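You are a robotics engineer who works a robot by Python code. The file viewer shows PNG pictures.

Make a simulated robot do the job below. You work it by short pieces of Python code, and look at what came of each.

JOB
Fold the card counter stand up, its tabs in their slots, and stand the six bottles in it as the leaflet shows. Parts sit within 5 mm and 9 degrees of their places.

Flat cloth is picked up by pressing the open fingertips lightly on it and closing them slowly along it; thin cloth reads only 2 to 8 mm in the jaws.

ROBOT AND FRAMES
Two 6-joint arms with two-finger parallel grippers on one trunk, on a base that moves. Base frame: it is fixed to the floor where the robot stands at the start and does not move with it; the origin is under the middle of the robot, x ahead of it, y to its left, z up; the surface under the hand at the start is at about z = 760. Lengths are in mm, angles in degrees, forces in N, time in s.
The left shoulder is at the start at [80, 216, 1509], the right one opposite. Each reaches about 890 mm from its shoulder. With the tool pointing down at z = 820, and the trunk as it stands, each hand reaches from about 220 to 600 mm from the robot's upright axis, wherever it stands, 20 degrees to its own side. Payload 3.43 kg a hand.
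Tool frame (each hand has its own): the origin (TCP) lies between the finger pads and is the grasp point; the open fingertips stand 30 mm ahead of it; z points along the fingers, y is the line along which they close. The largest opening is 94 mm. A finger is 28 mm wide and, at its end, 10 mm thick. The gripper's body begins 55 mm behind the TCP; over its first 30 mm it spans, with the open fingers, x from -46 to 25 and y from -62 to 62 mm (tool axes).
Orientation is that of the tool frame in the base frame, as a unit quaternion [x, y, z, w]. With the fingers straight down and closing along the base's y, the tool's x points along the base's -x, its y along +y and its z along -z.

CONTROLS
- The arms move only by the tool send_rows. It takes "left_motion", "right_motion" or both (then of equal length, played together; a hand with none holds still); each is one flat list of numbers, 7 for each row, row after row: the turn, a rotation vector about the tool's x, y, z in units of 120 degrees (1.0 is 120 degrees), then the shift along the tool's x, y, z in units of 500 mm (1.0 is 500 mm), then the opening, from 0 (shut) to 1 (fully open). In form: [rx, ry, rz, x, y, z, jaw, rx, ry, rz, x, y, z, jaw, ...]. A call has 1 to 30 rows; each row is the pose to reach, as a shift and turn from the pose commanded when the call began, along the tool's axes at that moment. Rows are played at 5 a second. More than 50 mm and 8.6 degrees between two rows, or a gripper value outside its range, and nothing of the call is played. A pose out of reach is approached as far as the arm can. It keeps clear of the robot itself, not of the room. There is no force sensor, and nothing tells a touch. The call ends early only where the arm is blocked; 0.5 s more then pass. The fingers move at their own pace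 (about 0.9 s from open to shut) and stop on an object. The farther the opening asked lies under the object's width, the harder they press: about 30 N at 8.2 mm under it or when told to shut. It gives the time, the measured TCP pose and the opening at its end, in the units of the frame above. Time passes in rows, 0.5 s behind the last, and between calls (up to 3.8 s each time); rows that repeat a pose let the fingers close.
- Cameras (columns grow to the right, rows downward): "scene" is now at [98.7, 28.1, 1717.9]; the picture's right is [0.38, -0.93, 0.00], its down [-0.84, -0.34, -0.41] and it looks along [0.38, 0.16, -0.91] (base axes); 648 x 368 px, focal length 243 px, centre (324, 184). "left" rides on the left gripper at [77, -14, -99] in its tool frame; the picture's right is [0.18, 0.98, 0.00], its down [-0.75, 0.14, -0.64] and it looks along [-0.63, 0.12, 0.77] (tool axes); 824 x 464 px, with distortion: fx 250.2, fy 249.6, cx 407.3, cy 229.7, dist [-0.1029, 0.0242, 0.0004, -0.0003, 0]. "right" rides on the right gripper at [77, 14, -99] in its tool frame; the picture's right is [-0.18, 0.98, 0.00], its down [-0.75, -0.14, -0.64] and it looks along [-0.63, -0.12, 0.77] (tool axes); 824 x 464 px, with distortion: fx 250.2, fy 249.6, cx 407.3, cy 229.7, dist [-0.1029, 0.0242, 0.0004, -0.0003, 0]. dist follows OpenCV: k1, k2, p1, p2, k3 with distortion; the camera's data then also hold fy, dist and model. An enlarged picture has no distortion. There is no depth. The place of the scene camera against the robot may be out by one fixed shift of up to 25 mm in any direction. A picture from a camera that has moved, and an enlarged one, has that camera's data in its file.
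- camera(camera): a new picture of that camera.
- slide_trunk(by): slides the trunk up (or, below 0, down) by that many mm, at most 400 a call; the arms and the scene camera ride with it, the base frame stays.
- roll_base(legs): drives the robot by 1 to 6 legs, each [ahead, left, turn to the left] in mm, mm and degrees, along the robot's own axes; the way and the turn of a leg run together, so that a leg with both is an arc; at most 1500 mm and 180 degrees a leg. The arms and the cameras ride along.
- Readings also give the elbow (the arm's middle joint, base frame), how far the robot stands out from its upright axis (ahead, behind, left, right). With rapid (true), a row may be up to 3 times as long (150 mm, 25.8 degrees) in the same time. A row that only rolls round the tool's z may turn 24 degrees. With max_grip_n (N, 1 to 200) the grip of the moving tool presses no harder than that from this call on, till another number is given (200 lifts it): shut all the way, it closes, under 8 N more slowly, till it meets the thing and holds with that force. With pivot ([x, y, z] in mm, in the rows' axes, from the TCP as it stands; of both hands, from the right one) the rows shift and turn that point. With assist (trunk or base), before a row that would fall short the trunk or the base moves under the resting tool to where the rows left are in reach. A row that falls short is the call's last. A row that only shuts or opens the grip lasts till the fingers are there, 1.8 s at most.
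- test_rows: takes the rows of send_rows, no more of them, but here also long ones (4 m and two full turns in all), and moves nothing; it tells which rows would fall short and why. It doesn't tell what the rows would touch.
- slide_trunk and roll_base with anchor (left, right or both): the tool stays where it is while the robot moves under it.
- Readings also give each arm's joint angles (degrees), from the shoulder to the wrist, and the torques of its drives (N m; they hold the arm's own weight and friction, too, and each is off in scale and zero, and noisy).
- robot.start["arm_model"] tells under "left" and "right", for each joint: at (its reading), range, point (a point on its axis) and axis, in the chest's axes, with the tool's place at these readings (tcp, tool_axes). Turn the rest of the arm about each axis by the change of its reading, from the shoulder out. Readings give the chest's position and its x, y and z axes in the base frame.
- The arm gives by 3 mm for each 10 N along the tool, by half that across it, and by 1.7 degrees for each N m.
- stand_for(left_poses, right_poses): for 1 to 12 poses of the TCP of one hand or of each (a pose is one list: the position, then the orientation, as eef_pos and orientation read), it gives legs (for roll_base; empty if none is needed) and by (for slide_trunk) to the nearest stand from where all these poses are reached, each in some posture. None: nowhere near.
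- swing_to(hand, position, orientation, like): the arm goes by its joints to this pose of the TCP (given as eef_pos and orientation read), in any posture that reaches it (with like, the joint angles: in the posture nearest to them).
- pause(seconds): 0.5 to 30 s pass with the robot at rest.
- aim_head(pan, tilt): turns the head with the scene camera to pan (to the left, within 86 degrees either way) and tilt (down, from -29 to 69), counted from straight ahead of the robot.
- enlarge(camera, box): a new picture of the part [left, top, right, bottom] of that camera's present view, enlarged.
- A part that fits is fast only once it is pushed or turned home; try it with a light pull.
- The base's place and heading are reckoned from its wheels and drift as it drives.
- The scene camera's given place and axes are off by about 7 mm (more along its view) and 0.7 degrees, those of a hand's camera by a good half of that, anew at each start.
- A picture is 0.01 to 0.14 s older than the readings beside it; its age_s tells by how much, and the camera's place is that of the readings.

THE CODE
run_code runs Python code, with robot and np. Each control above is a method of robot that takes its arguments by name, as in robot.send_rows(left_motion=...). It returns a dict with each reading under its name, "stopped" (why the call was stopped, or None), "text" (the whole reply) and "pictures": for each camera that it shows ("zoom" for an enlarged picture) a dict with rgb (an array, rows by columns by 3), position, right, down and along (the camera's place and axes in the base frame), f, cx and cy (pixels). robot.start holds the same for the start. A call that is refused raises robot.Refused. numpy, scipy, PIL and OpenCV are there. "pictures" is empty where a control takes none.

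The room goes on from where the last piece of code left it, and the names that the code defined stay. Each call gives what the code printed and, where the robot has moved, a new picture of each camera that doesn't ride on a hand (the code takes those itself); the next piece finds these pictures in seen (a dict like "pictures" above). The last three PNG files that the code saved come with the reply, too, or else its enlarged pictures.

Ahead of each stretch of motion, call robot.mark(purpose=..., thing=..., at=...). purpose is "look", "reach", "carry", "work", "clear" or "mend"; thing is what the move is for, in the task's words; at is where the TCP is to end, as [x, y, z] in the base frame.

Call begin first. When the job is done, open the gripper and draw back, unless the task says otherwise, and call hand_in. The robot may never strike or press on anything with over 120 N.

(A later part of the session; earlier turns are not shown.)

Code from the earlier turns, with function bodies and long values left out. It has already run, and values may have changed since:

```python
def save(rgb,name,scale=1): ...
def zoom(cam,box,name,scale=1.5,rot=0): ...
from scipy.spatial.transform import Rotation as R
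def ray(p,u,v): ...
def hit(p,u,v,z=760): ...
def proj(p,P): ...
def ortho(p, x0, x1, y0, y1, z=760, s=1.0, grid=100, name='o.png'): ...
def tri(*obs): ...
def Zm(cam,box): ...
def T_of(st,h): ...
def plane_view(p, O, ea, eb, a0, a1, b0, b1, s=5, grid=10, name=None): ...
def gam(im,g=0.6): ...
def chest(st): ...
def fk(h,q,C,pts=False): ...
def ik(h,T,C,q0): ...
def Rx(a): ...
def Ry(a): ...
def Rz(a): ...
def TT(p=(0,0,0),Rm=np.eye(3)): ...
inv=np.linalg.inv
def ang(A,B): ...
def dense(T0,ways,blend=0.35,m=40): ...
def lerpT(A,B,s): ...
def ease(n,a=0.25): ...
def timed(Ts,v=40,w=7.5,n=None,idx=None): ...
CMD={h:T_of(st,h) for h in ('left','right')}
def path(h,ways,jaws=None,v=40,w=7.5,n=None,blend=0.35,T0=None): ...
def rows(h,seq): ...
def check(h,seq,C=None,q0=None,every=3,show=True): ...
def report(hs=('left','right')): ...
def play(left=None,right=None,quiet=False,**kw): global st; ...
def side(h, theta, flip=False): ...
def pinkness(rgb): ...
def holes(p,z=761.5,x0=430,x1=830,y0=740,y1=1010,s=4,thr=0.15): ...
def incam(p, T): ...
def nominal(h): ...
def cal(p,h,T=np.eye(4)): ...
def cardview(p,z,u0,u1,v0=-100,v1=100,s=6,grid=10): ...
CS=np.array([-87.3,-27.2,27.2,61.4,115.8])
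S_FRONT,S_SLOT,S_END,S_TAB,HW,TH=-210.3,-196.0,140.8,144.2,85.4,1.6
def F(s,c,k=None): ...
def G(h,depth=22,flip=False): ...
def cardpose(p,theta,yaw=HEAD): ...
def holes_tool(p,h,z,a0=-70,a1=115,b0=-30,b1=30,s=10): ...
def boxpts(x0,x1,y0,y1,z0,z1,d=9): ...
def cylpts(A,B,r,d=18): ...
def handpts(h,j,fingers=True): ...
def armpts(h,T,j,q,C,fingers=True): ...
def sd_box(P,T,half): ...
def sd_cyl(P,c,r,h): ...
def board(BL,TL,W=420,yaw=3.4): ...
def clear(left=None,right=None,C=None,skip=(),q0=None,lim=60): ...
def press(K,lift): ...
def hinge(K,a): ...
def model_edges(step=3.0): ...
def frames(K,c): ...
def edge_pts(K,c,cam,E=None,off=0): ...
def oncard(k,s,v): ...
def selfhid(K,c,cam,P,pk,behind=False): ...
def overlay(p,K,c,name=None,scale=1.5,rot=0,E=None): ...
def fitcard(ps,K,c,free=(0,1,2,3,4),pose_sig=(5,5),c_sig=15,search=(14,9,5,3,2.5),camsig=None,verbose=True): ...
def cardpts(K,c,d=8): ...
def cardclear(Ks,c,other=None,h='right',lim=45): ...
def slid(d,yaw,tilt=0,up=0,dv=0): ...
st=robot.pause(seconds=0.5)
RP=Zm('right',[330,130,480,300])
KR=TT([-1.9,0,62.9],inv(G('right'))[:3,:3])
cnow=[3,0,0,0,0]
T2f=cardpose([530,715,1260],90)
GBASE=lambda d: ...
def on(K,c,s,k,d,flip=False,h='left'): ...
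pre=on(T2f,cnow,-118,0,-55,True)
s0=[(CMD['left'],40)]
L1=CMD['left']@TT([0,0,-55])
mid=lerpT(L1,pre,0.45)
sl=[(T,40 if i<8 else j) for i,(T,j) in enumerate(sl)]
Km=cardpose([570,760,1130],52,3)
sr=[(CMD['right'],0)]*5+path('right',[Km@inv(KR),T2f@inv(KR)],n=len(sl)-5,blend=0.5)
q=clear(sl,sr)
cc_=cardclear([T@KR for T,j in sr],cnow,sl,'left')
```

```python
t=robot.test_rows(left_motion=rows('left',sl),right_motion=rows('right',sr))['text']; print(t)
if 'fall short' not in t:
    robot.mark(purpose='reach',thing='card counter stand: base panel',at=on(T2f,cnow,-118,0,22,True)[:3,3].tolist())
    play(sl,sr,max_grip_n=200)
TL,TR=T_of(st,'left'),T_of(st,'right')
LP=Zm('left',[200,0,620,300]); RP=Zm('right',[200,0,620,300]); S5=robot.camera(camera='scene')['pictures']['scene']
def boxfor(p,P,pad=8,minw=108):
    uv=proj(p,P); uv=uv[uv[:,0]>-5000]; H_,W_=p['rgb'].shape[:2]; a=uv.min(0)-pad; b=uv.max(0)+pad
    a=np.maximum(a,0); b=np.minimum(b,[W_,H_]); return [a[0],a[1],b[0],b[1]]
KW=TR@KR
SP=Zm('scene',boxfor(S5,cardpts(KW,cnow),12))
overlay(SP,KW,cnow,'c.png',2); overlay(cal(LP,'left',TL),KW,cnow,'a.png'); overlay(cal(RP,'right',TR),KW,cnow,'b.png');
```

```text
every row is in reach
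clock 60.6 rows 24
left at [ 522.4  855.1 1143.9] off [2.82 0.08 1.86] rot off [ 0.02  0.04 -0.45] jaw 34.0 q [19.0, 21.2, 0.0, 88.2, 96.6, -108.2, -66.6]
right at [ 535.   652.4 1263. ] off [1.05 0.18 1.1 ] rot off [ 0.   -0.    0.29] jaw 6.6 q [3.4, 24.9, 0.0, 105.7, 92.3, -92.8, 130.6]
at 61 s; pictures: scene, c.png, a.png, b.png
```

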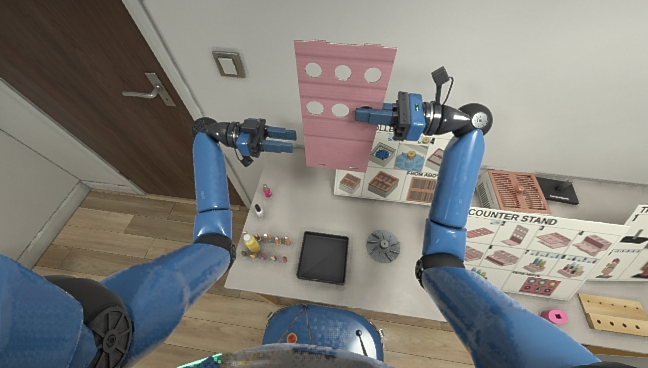

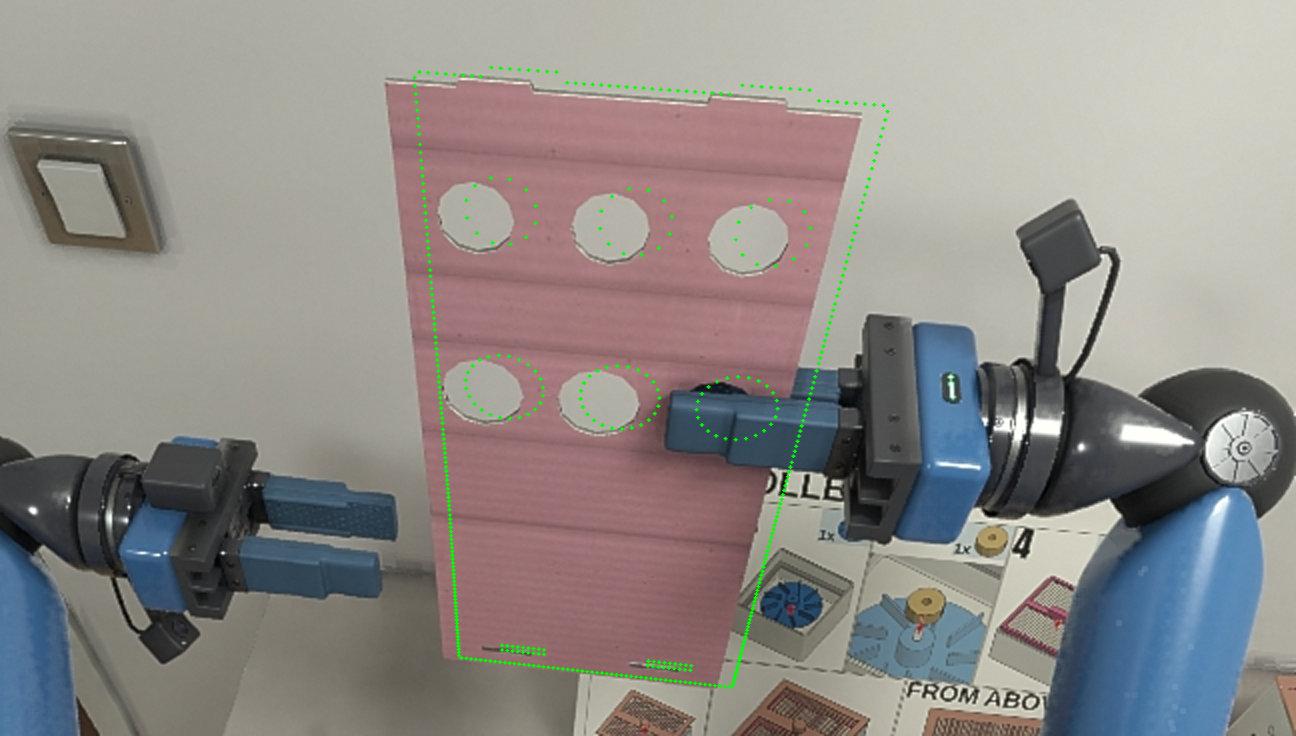

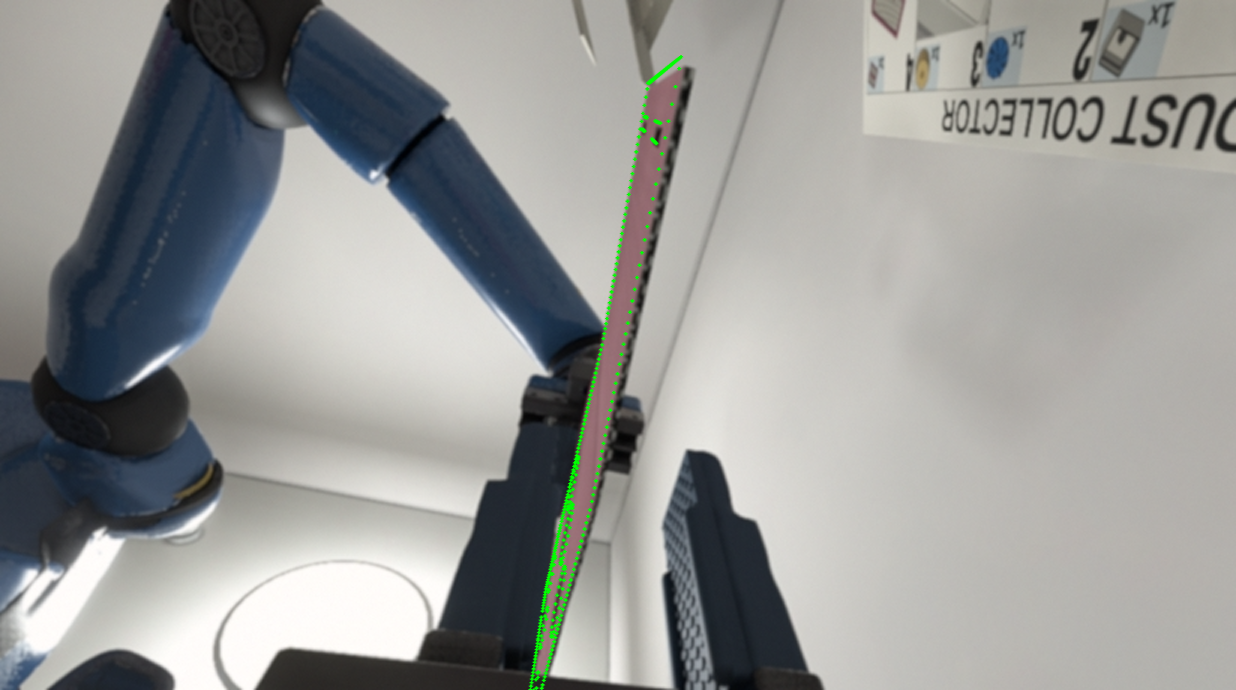

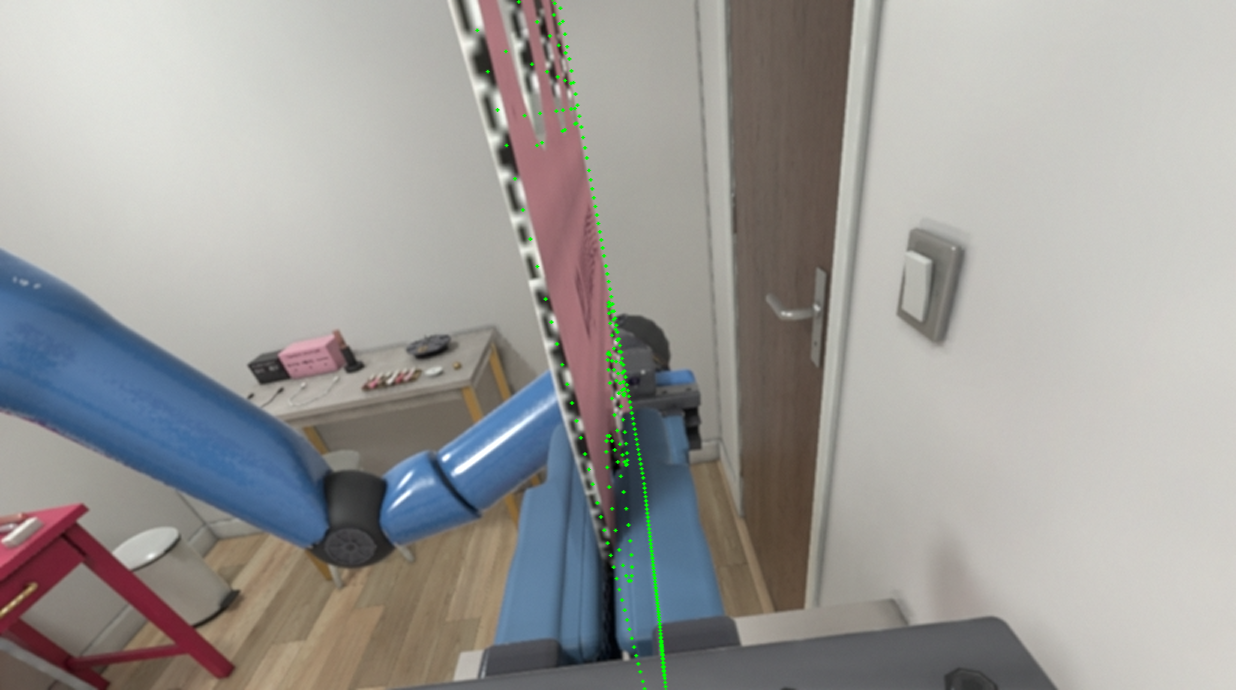

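```python
SOFF=np.array([0,-12.,0]); SROT=np.eye(3)
def scal(p):
    q=dict(p); q['position']=np.array(p['position'])+SOFF
    for k in ('right','down','along'): q[k]=SROT@np.array(p[k])
    return q
K1,c1_,qs=fitcard([scal(SP),cal(LP,'left',TL),cal(RP,'right',TR)],KW,cnow,pose_sig=(1.0,1.5),camsig=[(8,1,'S'),(1.0,0.4,'L'),(0.7,0.4,'R')],search=(14,9,5,3,2.5))
print(inv(TR)@K1); print(inv(TL)@K1@F(-118,c1_,0))
overlay(qs[0],K1,c1_,'c.png',2); overlay(qs[1],K1,c1_,'a.png'); overlay(qs[2],K1,c1_,'b.png');
```

```text
fit: pose shift [ 0.19  0.1  -0.24  0.31  0.35 -0.05] sd [0.63 0.8  0.58 0.2  0.42 0.26]
  creases [ 3.42 -1.29  0.57 -0.4   5.85] sd [0.34 0.56 0.62 0.59 1.14] rms 0.27 pts/panel [[172, 37, 77, 22, 70, 68], [104, 17, 24, 0, 2, 0], [0, 0, 28, 10, 27, 0]]
  cams ['L', 'R', 'S'] [-0.06  0.11 -0.44  0.18 -0.25  0.23 -0.15 -0.12  0.1   0.09  0.07 -0.19  8.9   0.43  2.75  0.01  0.38  0.35]
[[ 1.    0.    0.01 -1.71]
 [ 0.01 -0.01 -1.    0.24]
 [-0.    1.   -0.01 63.  ]
 [ 0.    0.    0.    1.  ]]
[[ -1.     0.     0.01   0.49]
 [ -0.01  -0.02  -1.     0.37]
 [ -0.    -1.     0.02 139.98]
 [  0.     0.     0.     1.  ]]
at 61 s; pictures: c.png, a.png, b.png
```

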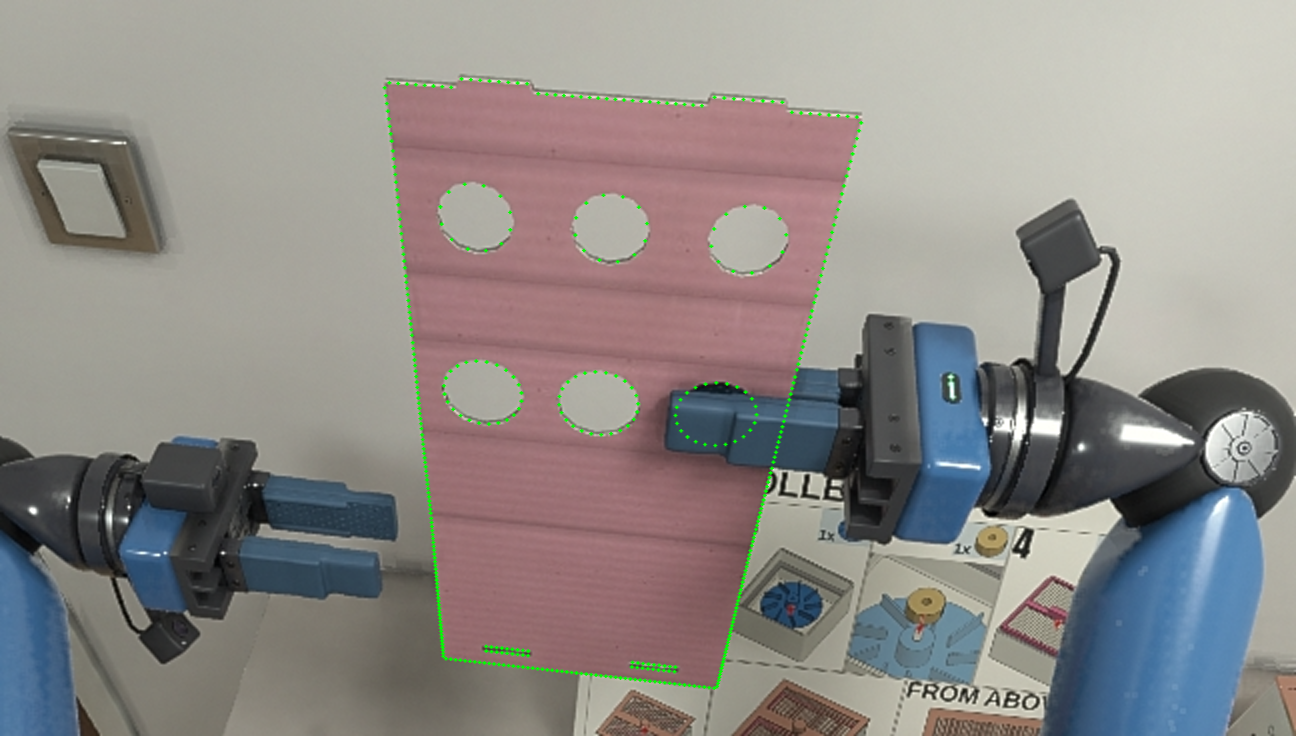

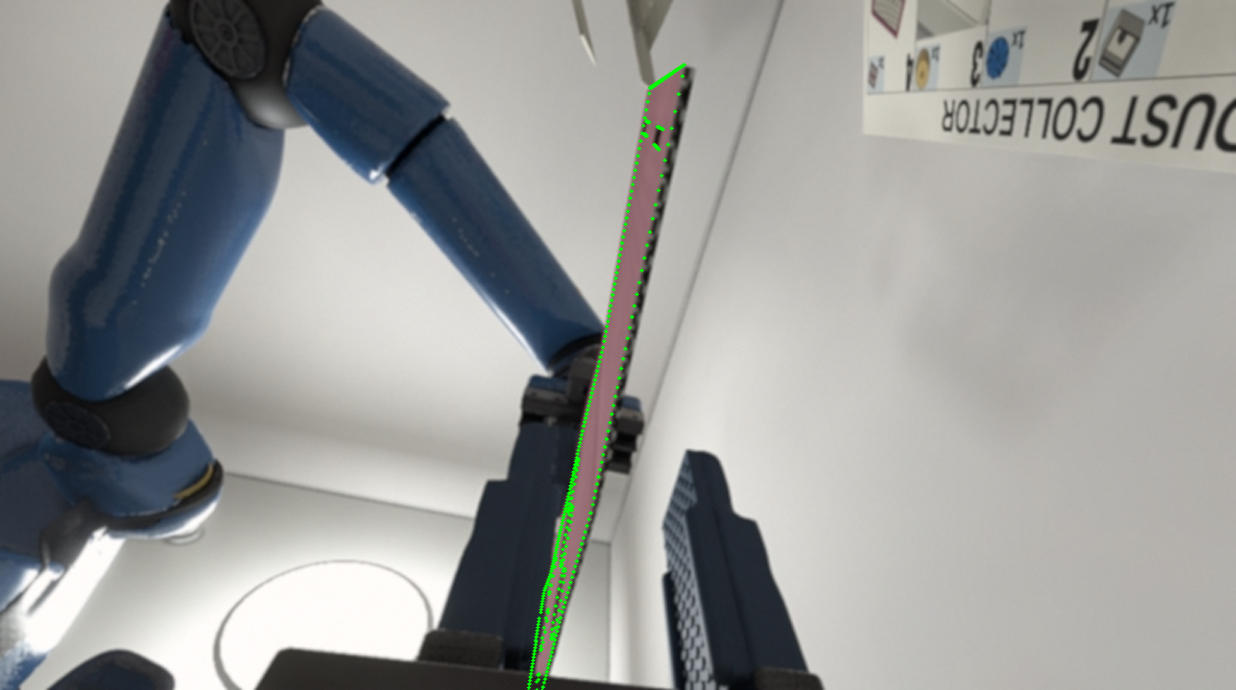

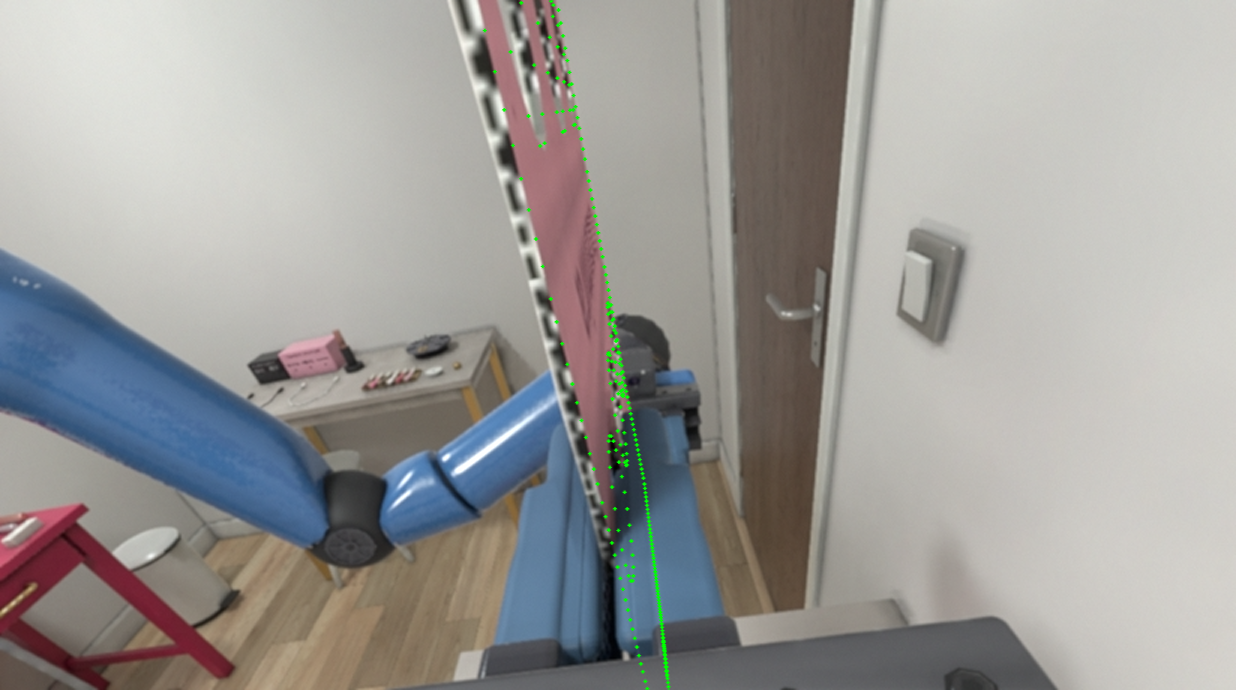

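```python
SOFF=SOFF+np.array([8.9,0.43,2.75]); SROT=R.from_rotvec(np.radians([0.01,0.38,0.35])).as_matrix()
S_END,S_TAB=140.3,143.7; BND=np.r_[S_FRONT,CS,S_END]; ME=model_edges()
KR=inv(TR)@K1
CMD['left']=TT([2.5,0.2,1.4])@CMD['left']; CMD['right']=TT([0.3,0.5,0.9])@CMD['right']
cnow=[3.4,-0.8,0,0,0]
tgt=CMD['left']@inv(TL)@on(K1,c1_,-118,0,22,True)
robot.mark(purpose='reach',thing='card counter stand: base panel',at=tgt[:3,3].tolist())
play(path('left',[tgt],[14],n=6)+[(tgt,0)]*2)
K2=CMD['right']@KR
Kl=tgt@inv(F(-118,c1_,0)@G('left',22,True)); print('mismatch of the two grips',(inv(K2)@Kl)[:3,3],ang(K2,Kl))
GL=inv(K2@F(-118,c1_,0))@tgt
def base_pose(K,a,b): return K@F(-118,[a,b,0,0,0],0)@GL
sl=[(base_pose(K2,c1_[0]+(115-c1_[0])*s,c1_[1]*(1-s)),0) for s in ease(18)]
clear(sl,None)
tq={h:np.array(st[h+'_joint torques']) for h in CMD}; print(tq)
```

```text
clock 63.2 rows 8
left at [ 526.7  776.7 1142.6] off [ 0.63 -2.03 -0.36] rot off [ 0.13 -0.32 -0.35] jaw 6.5 q [9.8, 17.4, 0.0, 93.8, 93.1, -98.3, -66.4]
mismatch of the two grips [-0.19 -0.18 -1.1 ] 0.7416353854802223
rows 18 joint margin {'left': 16, 'right': 22} steps {'left': (4, np.float64(8.0)), 'right': (0, np.float64(0.0))} near {}
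{'left': array([-0.04, 12.81, -0.28,  6.91,  0.85,  0.61,  0.03]), 'right': array([ 1.35, 16.33, -2.43,  5.1 ,  0.84,  0.8 ,  0.25])}
at 63 s; pictures: scene
```

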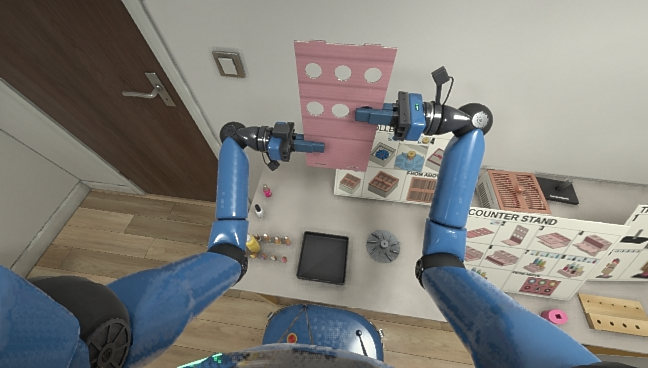

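```python
def look(c,K=None,free=(0,1,2,3,4),names=('a.png','b.png','c.png'),cams=('scene','left','right'),pose_sig=(0.7,0.7),c_sig=15,search=(14,9,5,3,2.5),pad=10):
    global PICS
    TL,TR=T_of(st,'left'),T_of(st,'right'); K=TR@KR if K is None else K; P=cardpts(K,c); ps=[]; sg=[]
    for cam in cams:
        full=robot.camera(camera=cam)['pictures'][cam]
        if cam=='scene': ps.append(scal(Zm(cam,boxfor(scal(full),P,pad)))); sg.append((2.5,0.3,'S'))
        else:
            T=TL if cam=='left' else TR; b=boxfor(cal(full,cam,T),P,pad); b[3]=min(b[3],305); b[1]=min(b[1],b[3]-60); b[0]=max(b[0],120); b[2]=max(min(b[2],704),b[0]+60)
            ps.append(cal(Zm(cam,b),cam,T)); sg.append((1.0,0.35,cam))
    K1,c1,qs=fitcard(ps,K,c,free=free,pose_sig=pose_sig,camsig=sg,c_sig=c_sig,search=search); PICS=qs
    for q,n in zip(qs,names):
        if n: overlay(q,K1,c1,n,2 if q['rgb'].shape[1]<700 else 1.5)
    return K1,c1
robot.mark(purpose='work',thing='card counter stand: fold the back wall up',at=sl[-1][0][:3,3].tolist())
play(sl); report(['right'])
for h in CMD: print(h,np.array(st[h+'_joint torques'])-tq[h])
K1,c1_=look([115,0,0,0,0])
```

```text
clock 67.1 rows 18
left at [ 496.8  776.8 1186.5] off [-0.87  0.05 -0.25] rot off [-0.66 -0.35 -0.34] jaw 6.5 q [10.4, 16.0, 0.0, 104.2, 95.3, -99.2, 55.5]
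right at [ 535.   652.1 1262.7] off [ 0.75 -0.62 -0.1 ] rot off [0.06 0.06 0.24] jaw 6.6 q [3.4, 24.8, 0.0, 105.6, 92.4, -92.8, 130.6]
left [ 0.22 -1.79  0.02 -0.97 -1.05  0.05  0.26]
right [-0.14  1.52 -0.06  0.76  0.49  0.13 -0.01]
fit: pose shift [-0.17 -0.01 -0.18  0.06  0.2   0.08] sd [0.52 0.52 0.5  0.14 0.25 0.15]
  creases [115.19  -0.9    1.5   -0.79   2.36] sd [0.17 0.34 0.41 0.46 0.76] rms 0.32 pts/panel [[159, 32, 77, 22, 70, 66], [115, 29, 85, 22, 46, 16], [110, 0, 19, 9, 26, 0]]
  cams ['S', 'left', 'right'] [ 0.55  0.65  0.74 -0.09  0.09 -0.   -0.03 -0.47  0.45  0.09 -0.12  0.35 -0.42  0.36 -0.22  0.02 -0.27 -0.28]
at 67 s; pictures: scene, a.png, b.png, c.png
```

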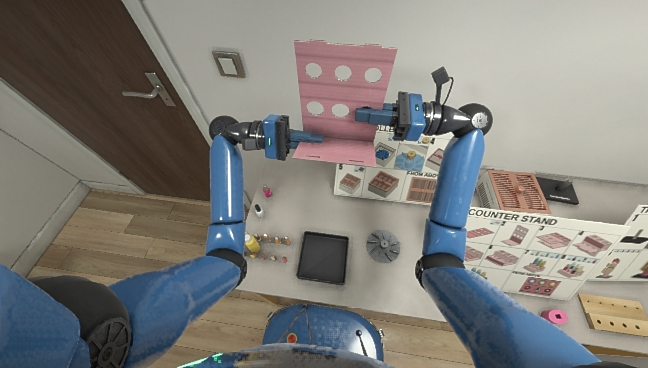

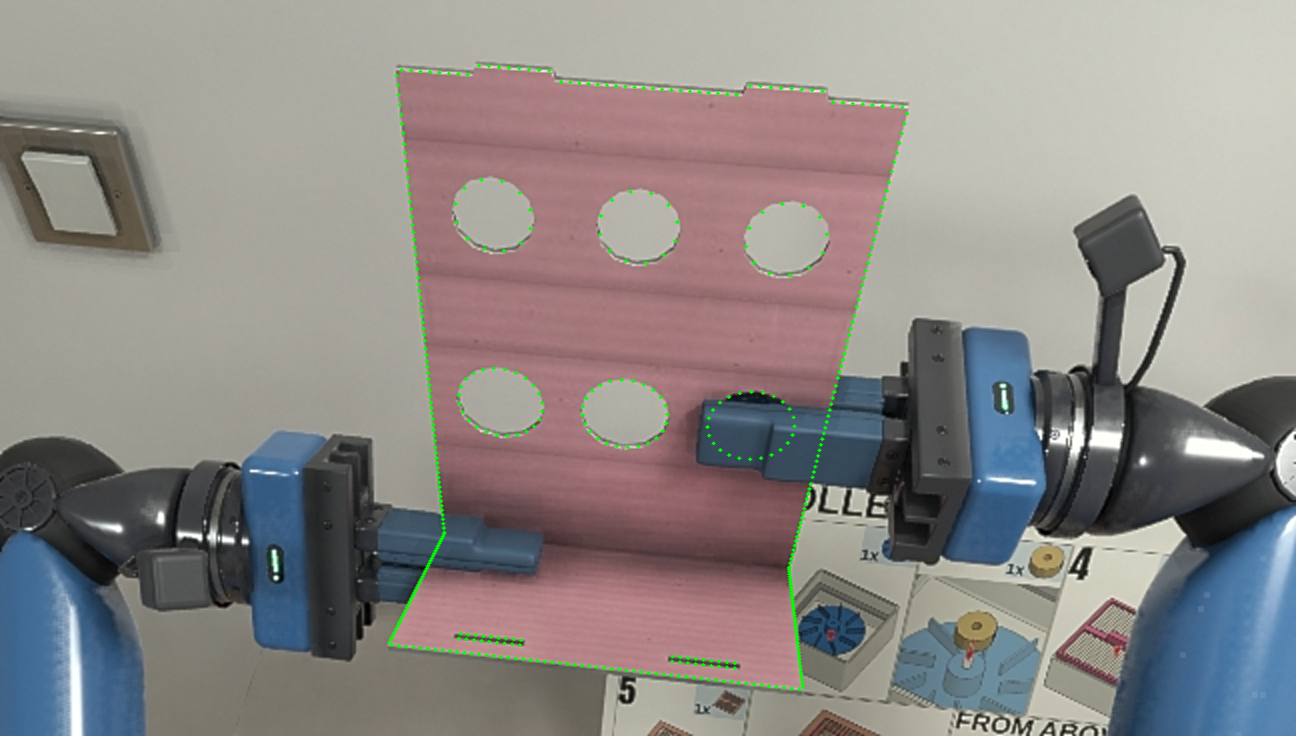

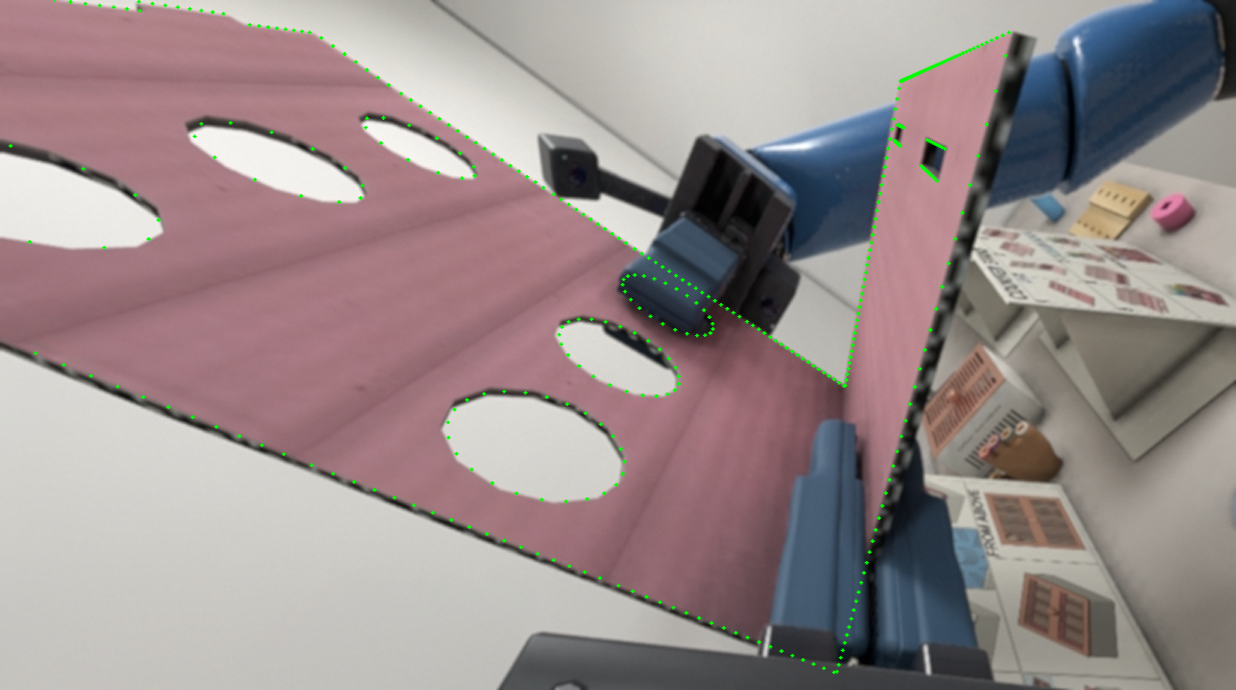

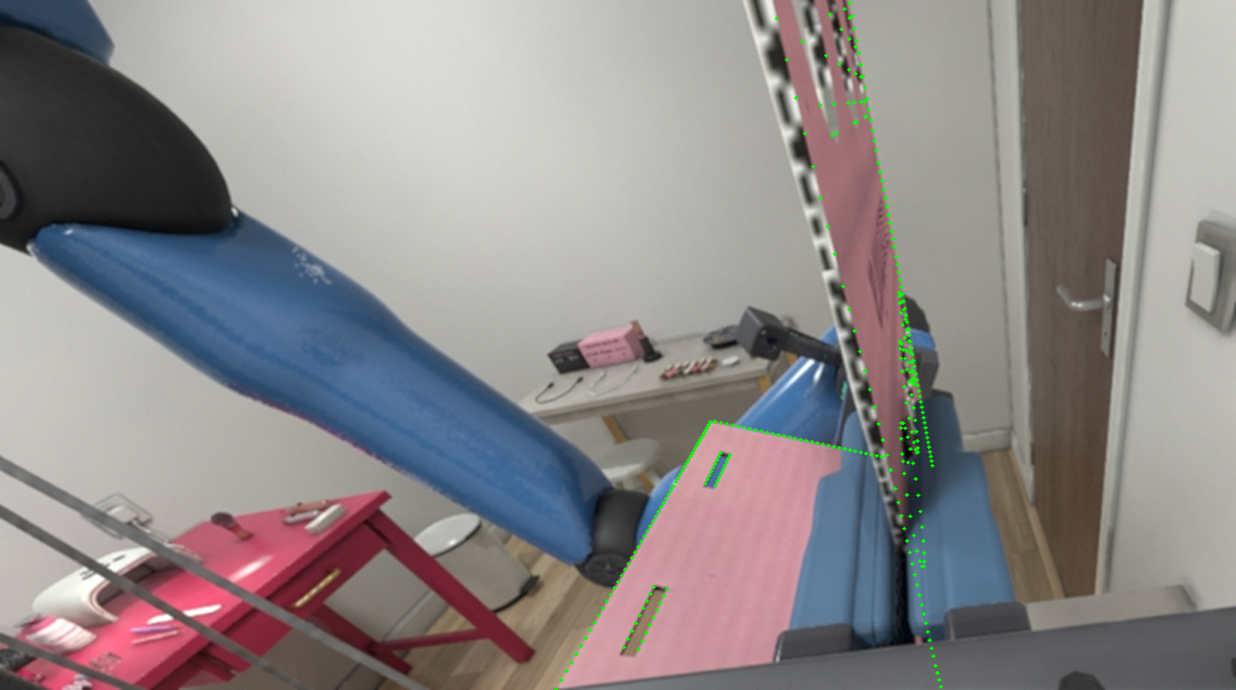

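```python
WALL=K2.copy()   # frame of the back wall (with c2 = 0), kept still
def both(a,b):
    K=WALL@inv(F(0,[a,b,0,0,0],1)); return (base_pose(K,a,b),0),(K@inv(KR),0)
n=18; A=np.r_[115-29*ease(7),[86]*(n-7)]; B=115*ease(n)
seq=[both(a,b) for a,b in zip(A,B)]+[both(86,115)]
seq+=[both(86+5*s,115-24*s) for s in ease(5)]
sl=[s[0] for s in seq]; sr=[s[1] for s in seq]; clear(sl,sr)
robot.mark(purpose='work',thing='card counter stand: fold the upper shelf over',at=sr[-1][0][:3,3].tolist())
play(sl,sr)
for h in CMD: print(h,np.array(st[h+'_joint torques']))
K1,c1_=look([91,91,0,0,0])
```

```text
rows 24 joint margin {'left': 16, 'right': 22} steps {'left': (3, np.float64(5.3)), 'right': (4, np.float64(8.2))} near {}
clock 72.4 rows 24
left at [ 494.3  776.  1174. ] off [-0.56 -0.57 -0.21] rot off [-0.18  0.04 -0.15] jaw 6.5 q [10.6, 14.7, 0.0, 103.9, 94.5, -99.5, 30.1]
right at [ 505.6  651.6 1232.1] off [-0.17  0.79 -0.81] rot off [0.   0.09 0.28] jaw 6.6 q [3.6, 18.5, 0.0, 109.2, 92.8, -93.1, 36.9]
left [-0.47 11.46 -0.3   6.61  0.51  0.47  0.16]
right [ 1.33 15.32 -2.44  5.34  1.07  0.9   0.08]
fit: pose shift [-0.46 -1.12 -0.46 -0.21 -0.05 -0.14] sd [0.5  0.51 0.51 0.15 0.26 0.14]
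  creases [90.79 91.1   0.24  0.58 -1.65] sd [0.2  0.24 0.38 0.45 2.84] rms 0.36 pts/panel [[0, 0, 21, 22, 34, 66], [109, 13, 81, 22, 45, 0], [156, 8, 6, 4, 24, 0]]
  cams ['S', 'left', 'right'] [ 0.84  1.63 -0.16 -0.13  0.01 -0.05 -1.31  1.99 -0.47 -0.29 -0.22  0.1   0.07 -0.04 -0.46  0.44  0.18  0.08]
at 72 s; pictures: scene, a.png, b.png, c.png
```

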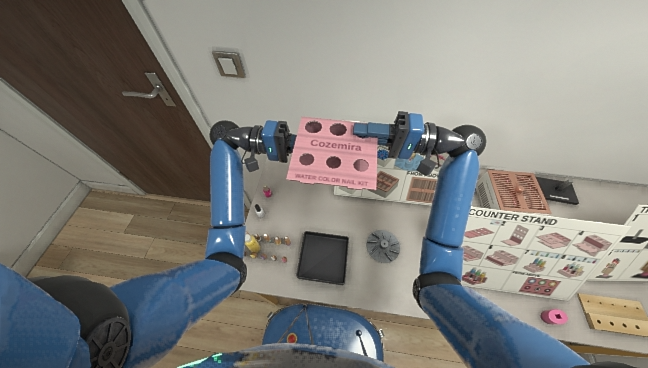

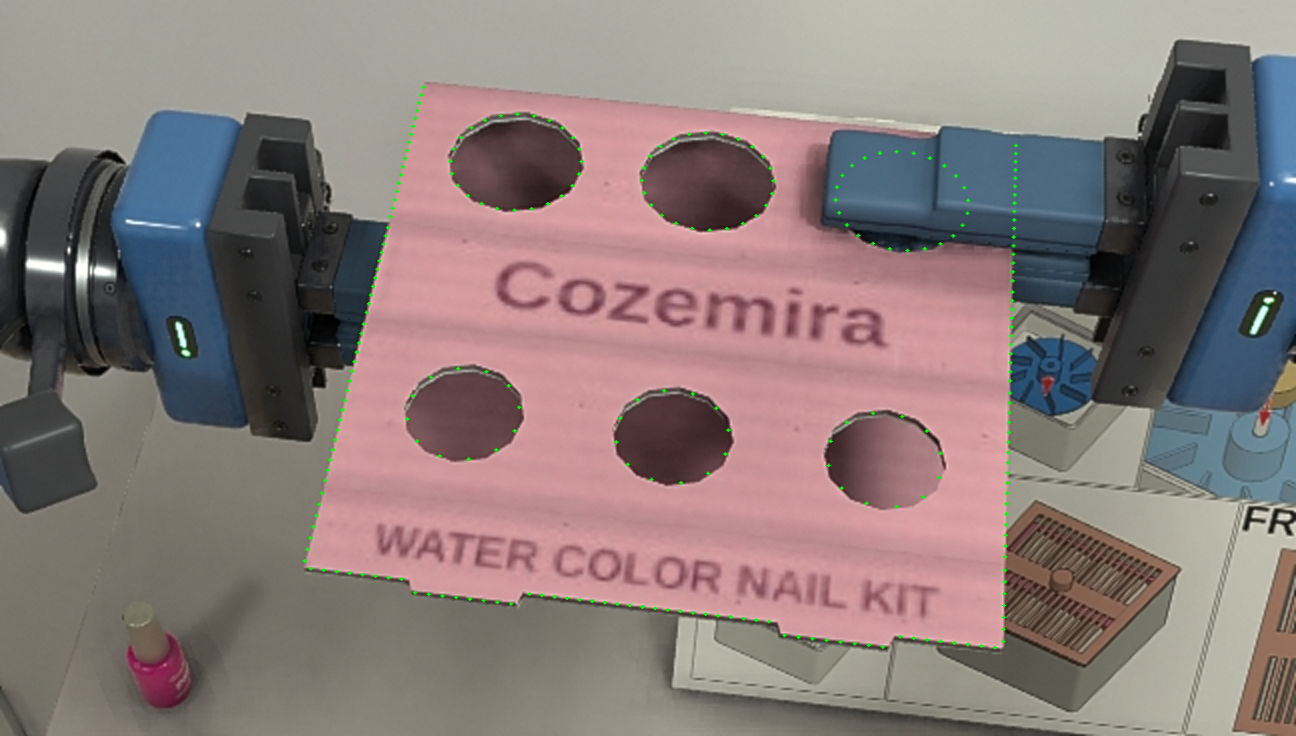

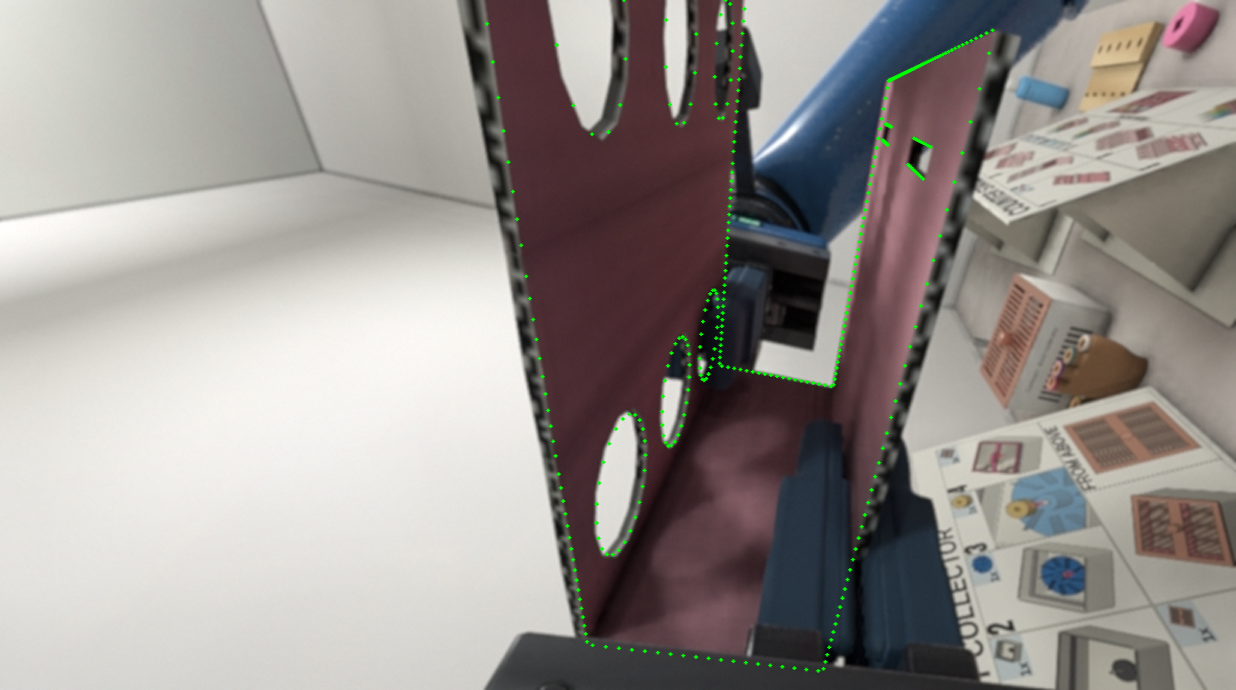

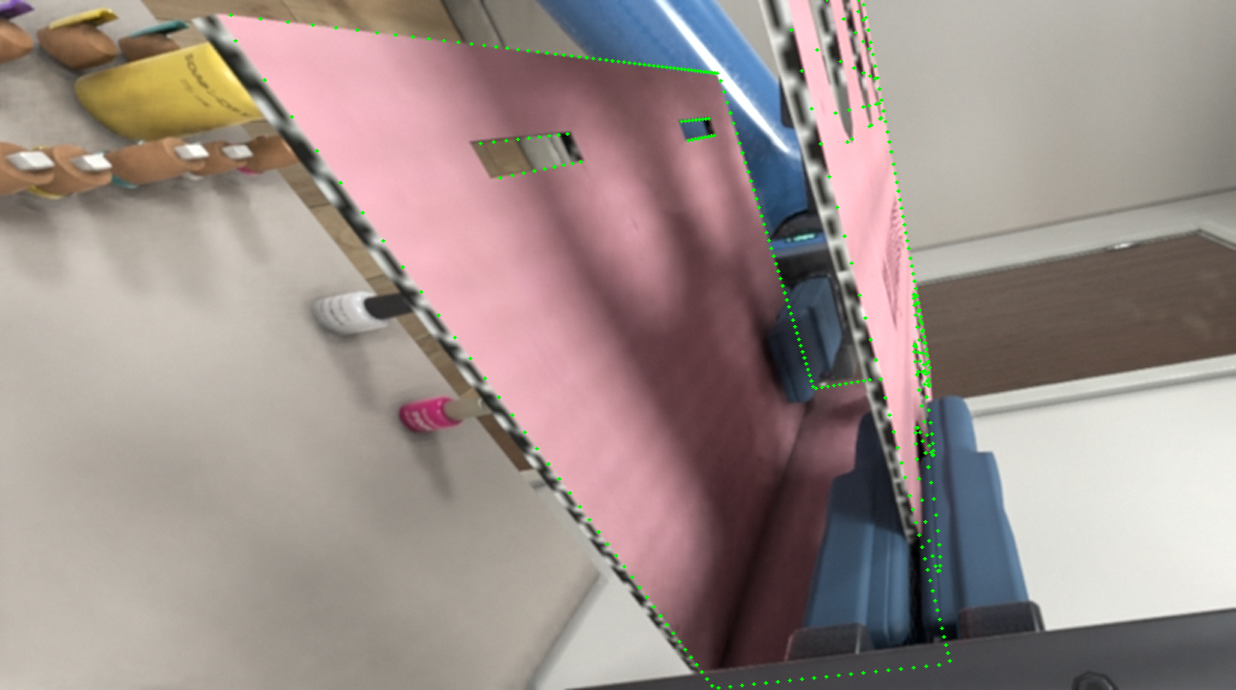

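```python
robot.mark(purpose='clear',thing='card counter stand: base panel',at=CMD['left'][:3,3].tolist())
play([(CMD['left'],32)])
RP=Zm('right',[120,0,560,300]); save(RP['rgb'],'c.png',1.5)
K1,c1_=look([90,90,0,0,0],search=(25,14,9,5,3,2.5),names=('a.png','b.png','c.png'))
```

```text
clock 73.1 rows 1
left at [ 493.6  776.8 1173. ] off [-1.26  0.23 -1.21] rot off [-0.18  0.04 -0.15] jaw 31.6 q [10.6, 14.7, 0.0, 103.8, 94.5, -99.5, 30.0]
fit: pose shift [ 0.01 -0.84 -0.47 -0.29 -0.15 -0.13] sd [0.5  0.51 0.51 0.15 0.25 0.14]
  creases [78.99 86.59 -0.    0.9   1.05] sd [0.18 0.23 0.36 0.45 1.99] rms 0.36 pts/panel [[41, 0, 21, 22, 34, 66], [166, 13, 75, 22, 43, 0], [164, 5, 6, 5, 25, 0]]
  cams ['S', 'left', 'right'] [ 0.53  1.75  0.   -0.16  0.13  0.   -0.45  1.37 -0.34 -0.32 -0.23  0.09  0.27  0.06 -0.61  0.48  0.13  0.14]
at 73 s; pictures: scene, a.png, b.png, c.png
```

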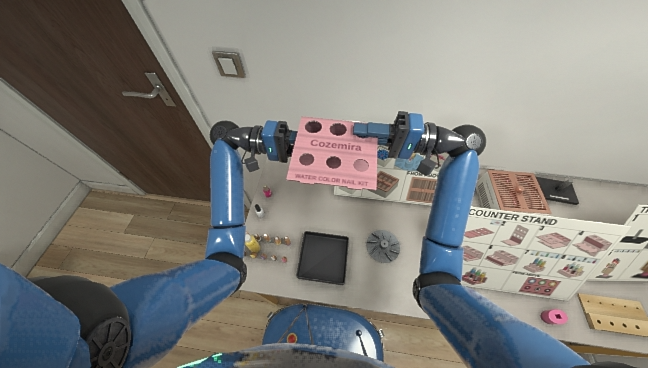

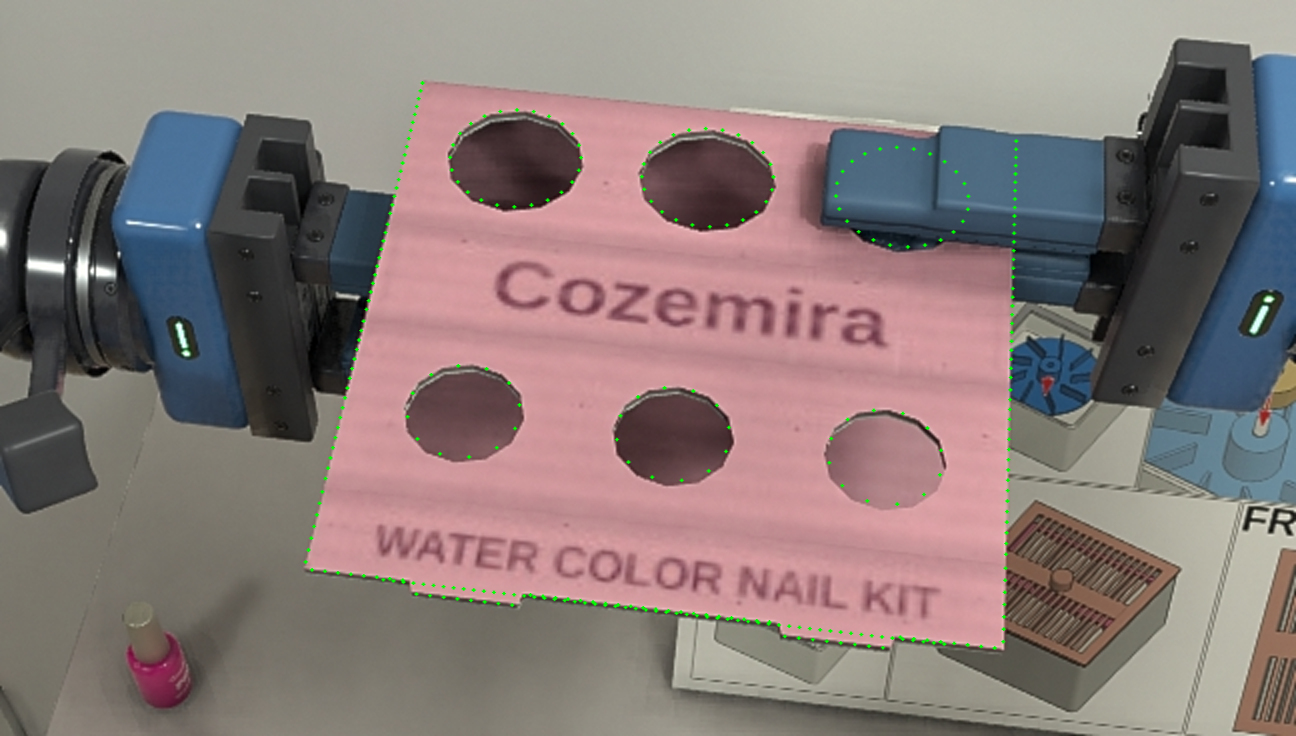

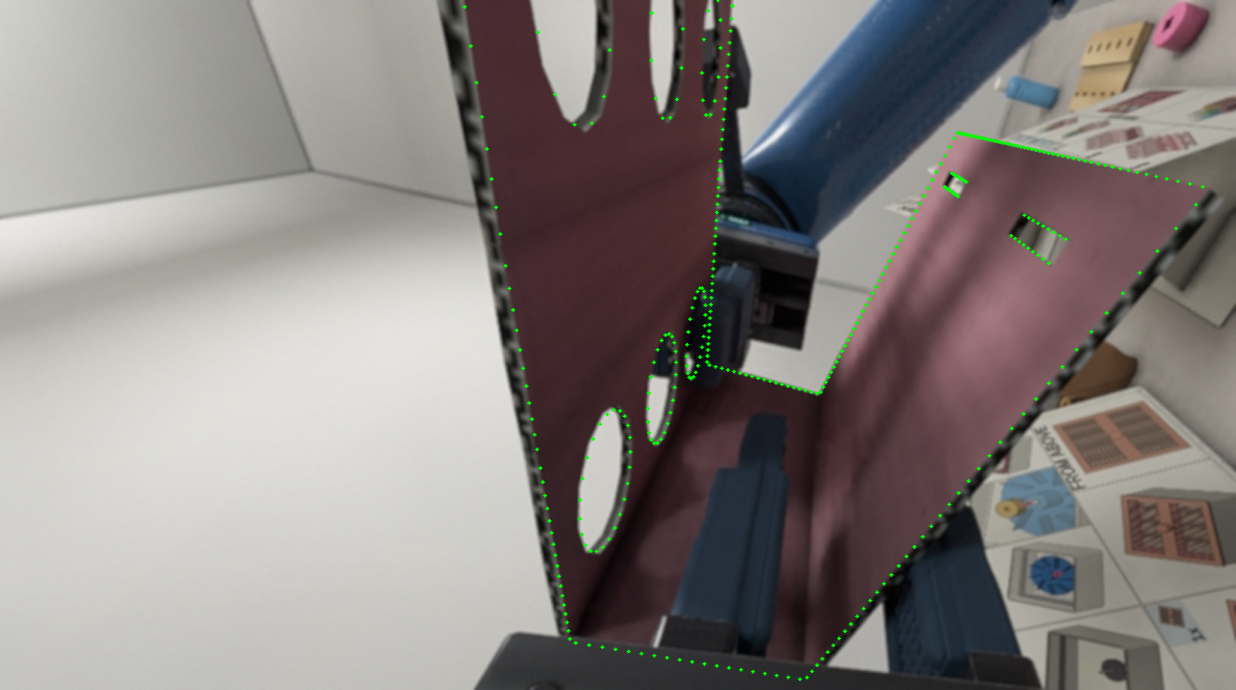

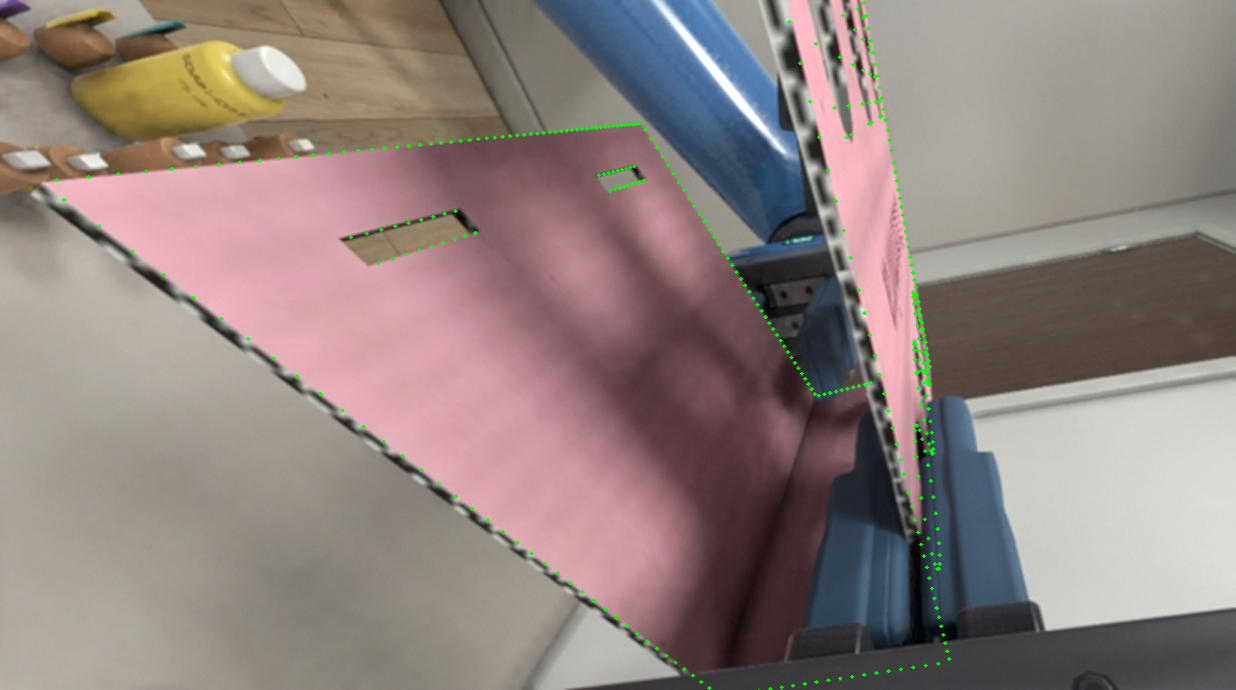

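```python
print(inv(T_of(st,'left'))@K1@F(-132,c1_,0))
play([(CMD['left'],62)])
K1,c1_=look([76,84,0,0,0],search=(25,14,9,5,3,2.5),names=(None,'b.png','c.png'))
print(inv(T_of(st,'left'))@K1@F(-132,c1_,0))
```

```text
[[-0.96  0.01  0.29  6.49]
 [-0.29  0.   -0.96 10.14]
 [-0.01 -1.   -0.   63.36]
 [ 0.    0.    0.    1.  ]]
clock 73.9 rows 1
left at [ 493.3  776.7 1173.4] off [-1.56  0.13 -0.81] rot off [-0.18  0.04 -0.15] jaw 61.5 q [10.6, 14.6, 0.0, 103.9, 94.5, -99.5, 30.0]
fit: pose shift [-0.05 -0.81 -0.39 -0.26 -0.38 -0.18] sd [0.5  0.51 0.52 0.15 0.29 0.14]
  creases [75.01 79.31 -0.11  0.72 -2.02] sd [0.22 0.31 0.4  0.45 2.73] rms 0.33 pts/panel [[4, 0, 21, 22, 35, 66], [164, 14, 53, 22, 46, 0], [164, 6, 7, 5, 26, 0]]
  cams ['S', 'left', 'right'] [ 0.99  2.23 -0.12 -0.19  0.06 -0.03 -0.59  1.08 -0.02 -0.28 -0.11  0.13  0.22  0.2  -0.75  0.42  0.06  0.11]
[[-0.88  0.01  0.47 -5.04]
 [-0.47  0.01 -0.88 17.59]
 [-0.01 -1.    0.   63.19]
 [ 0.    0.    0.    1.  ]]
at 74 s; pictures: scene, b.png, c.png
```

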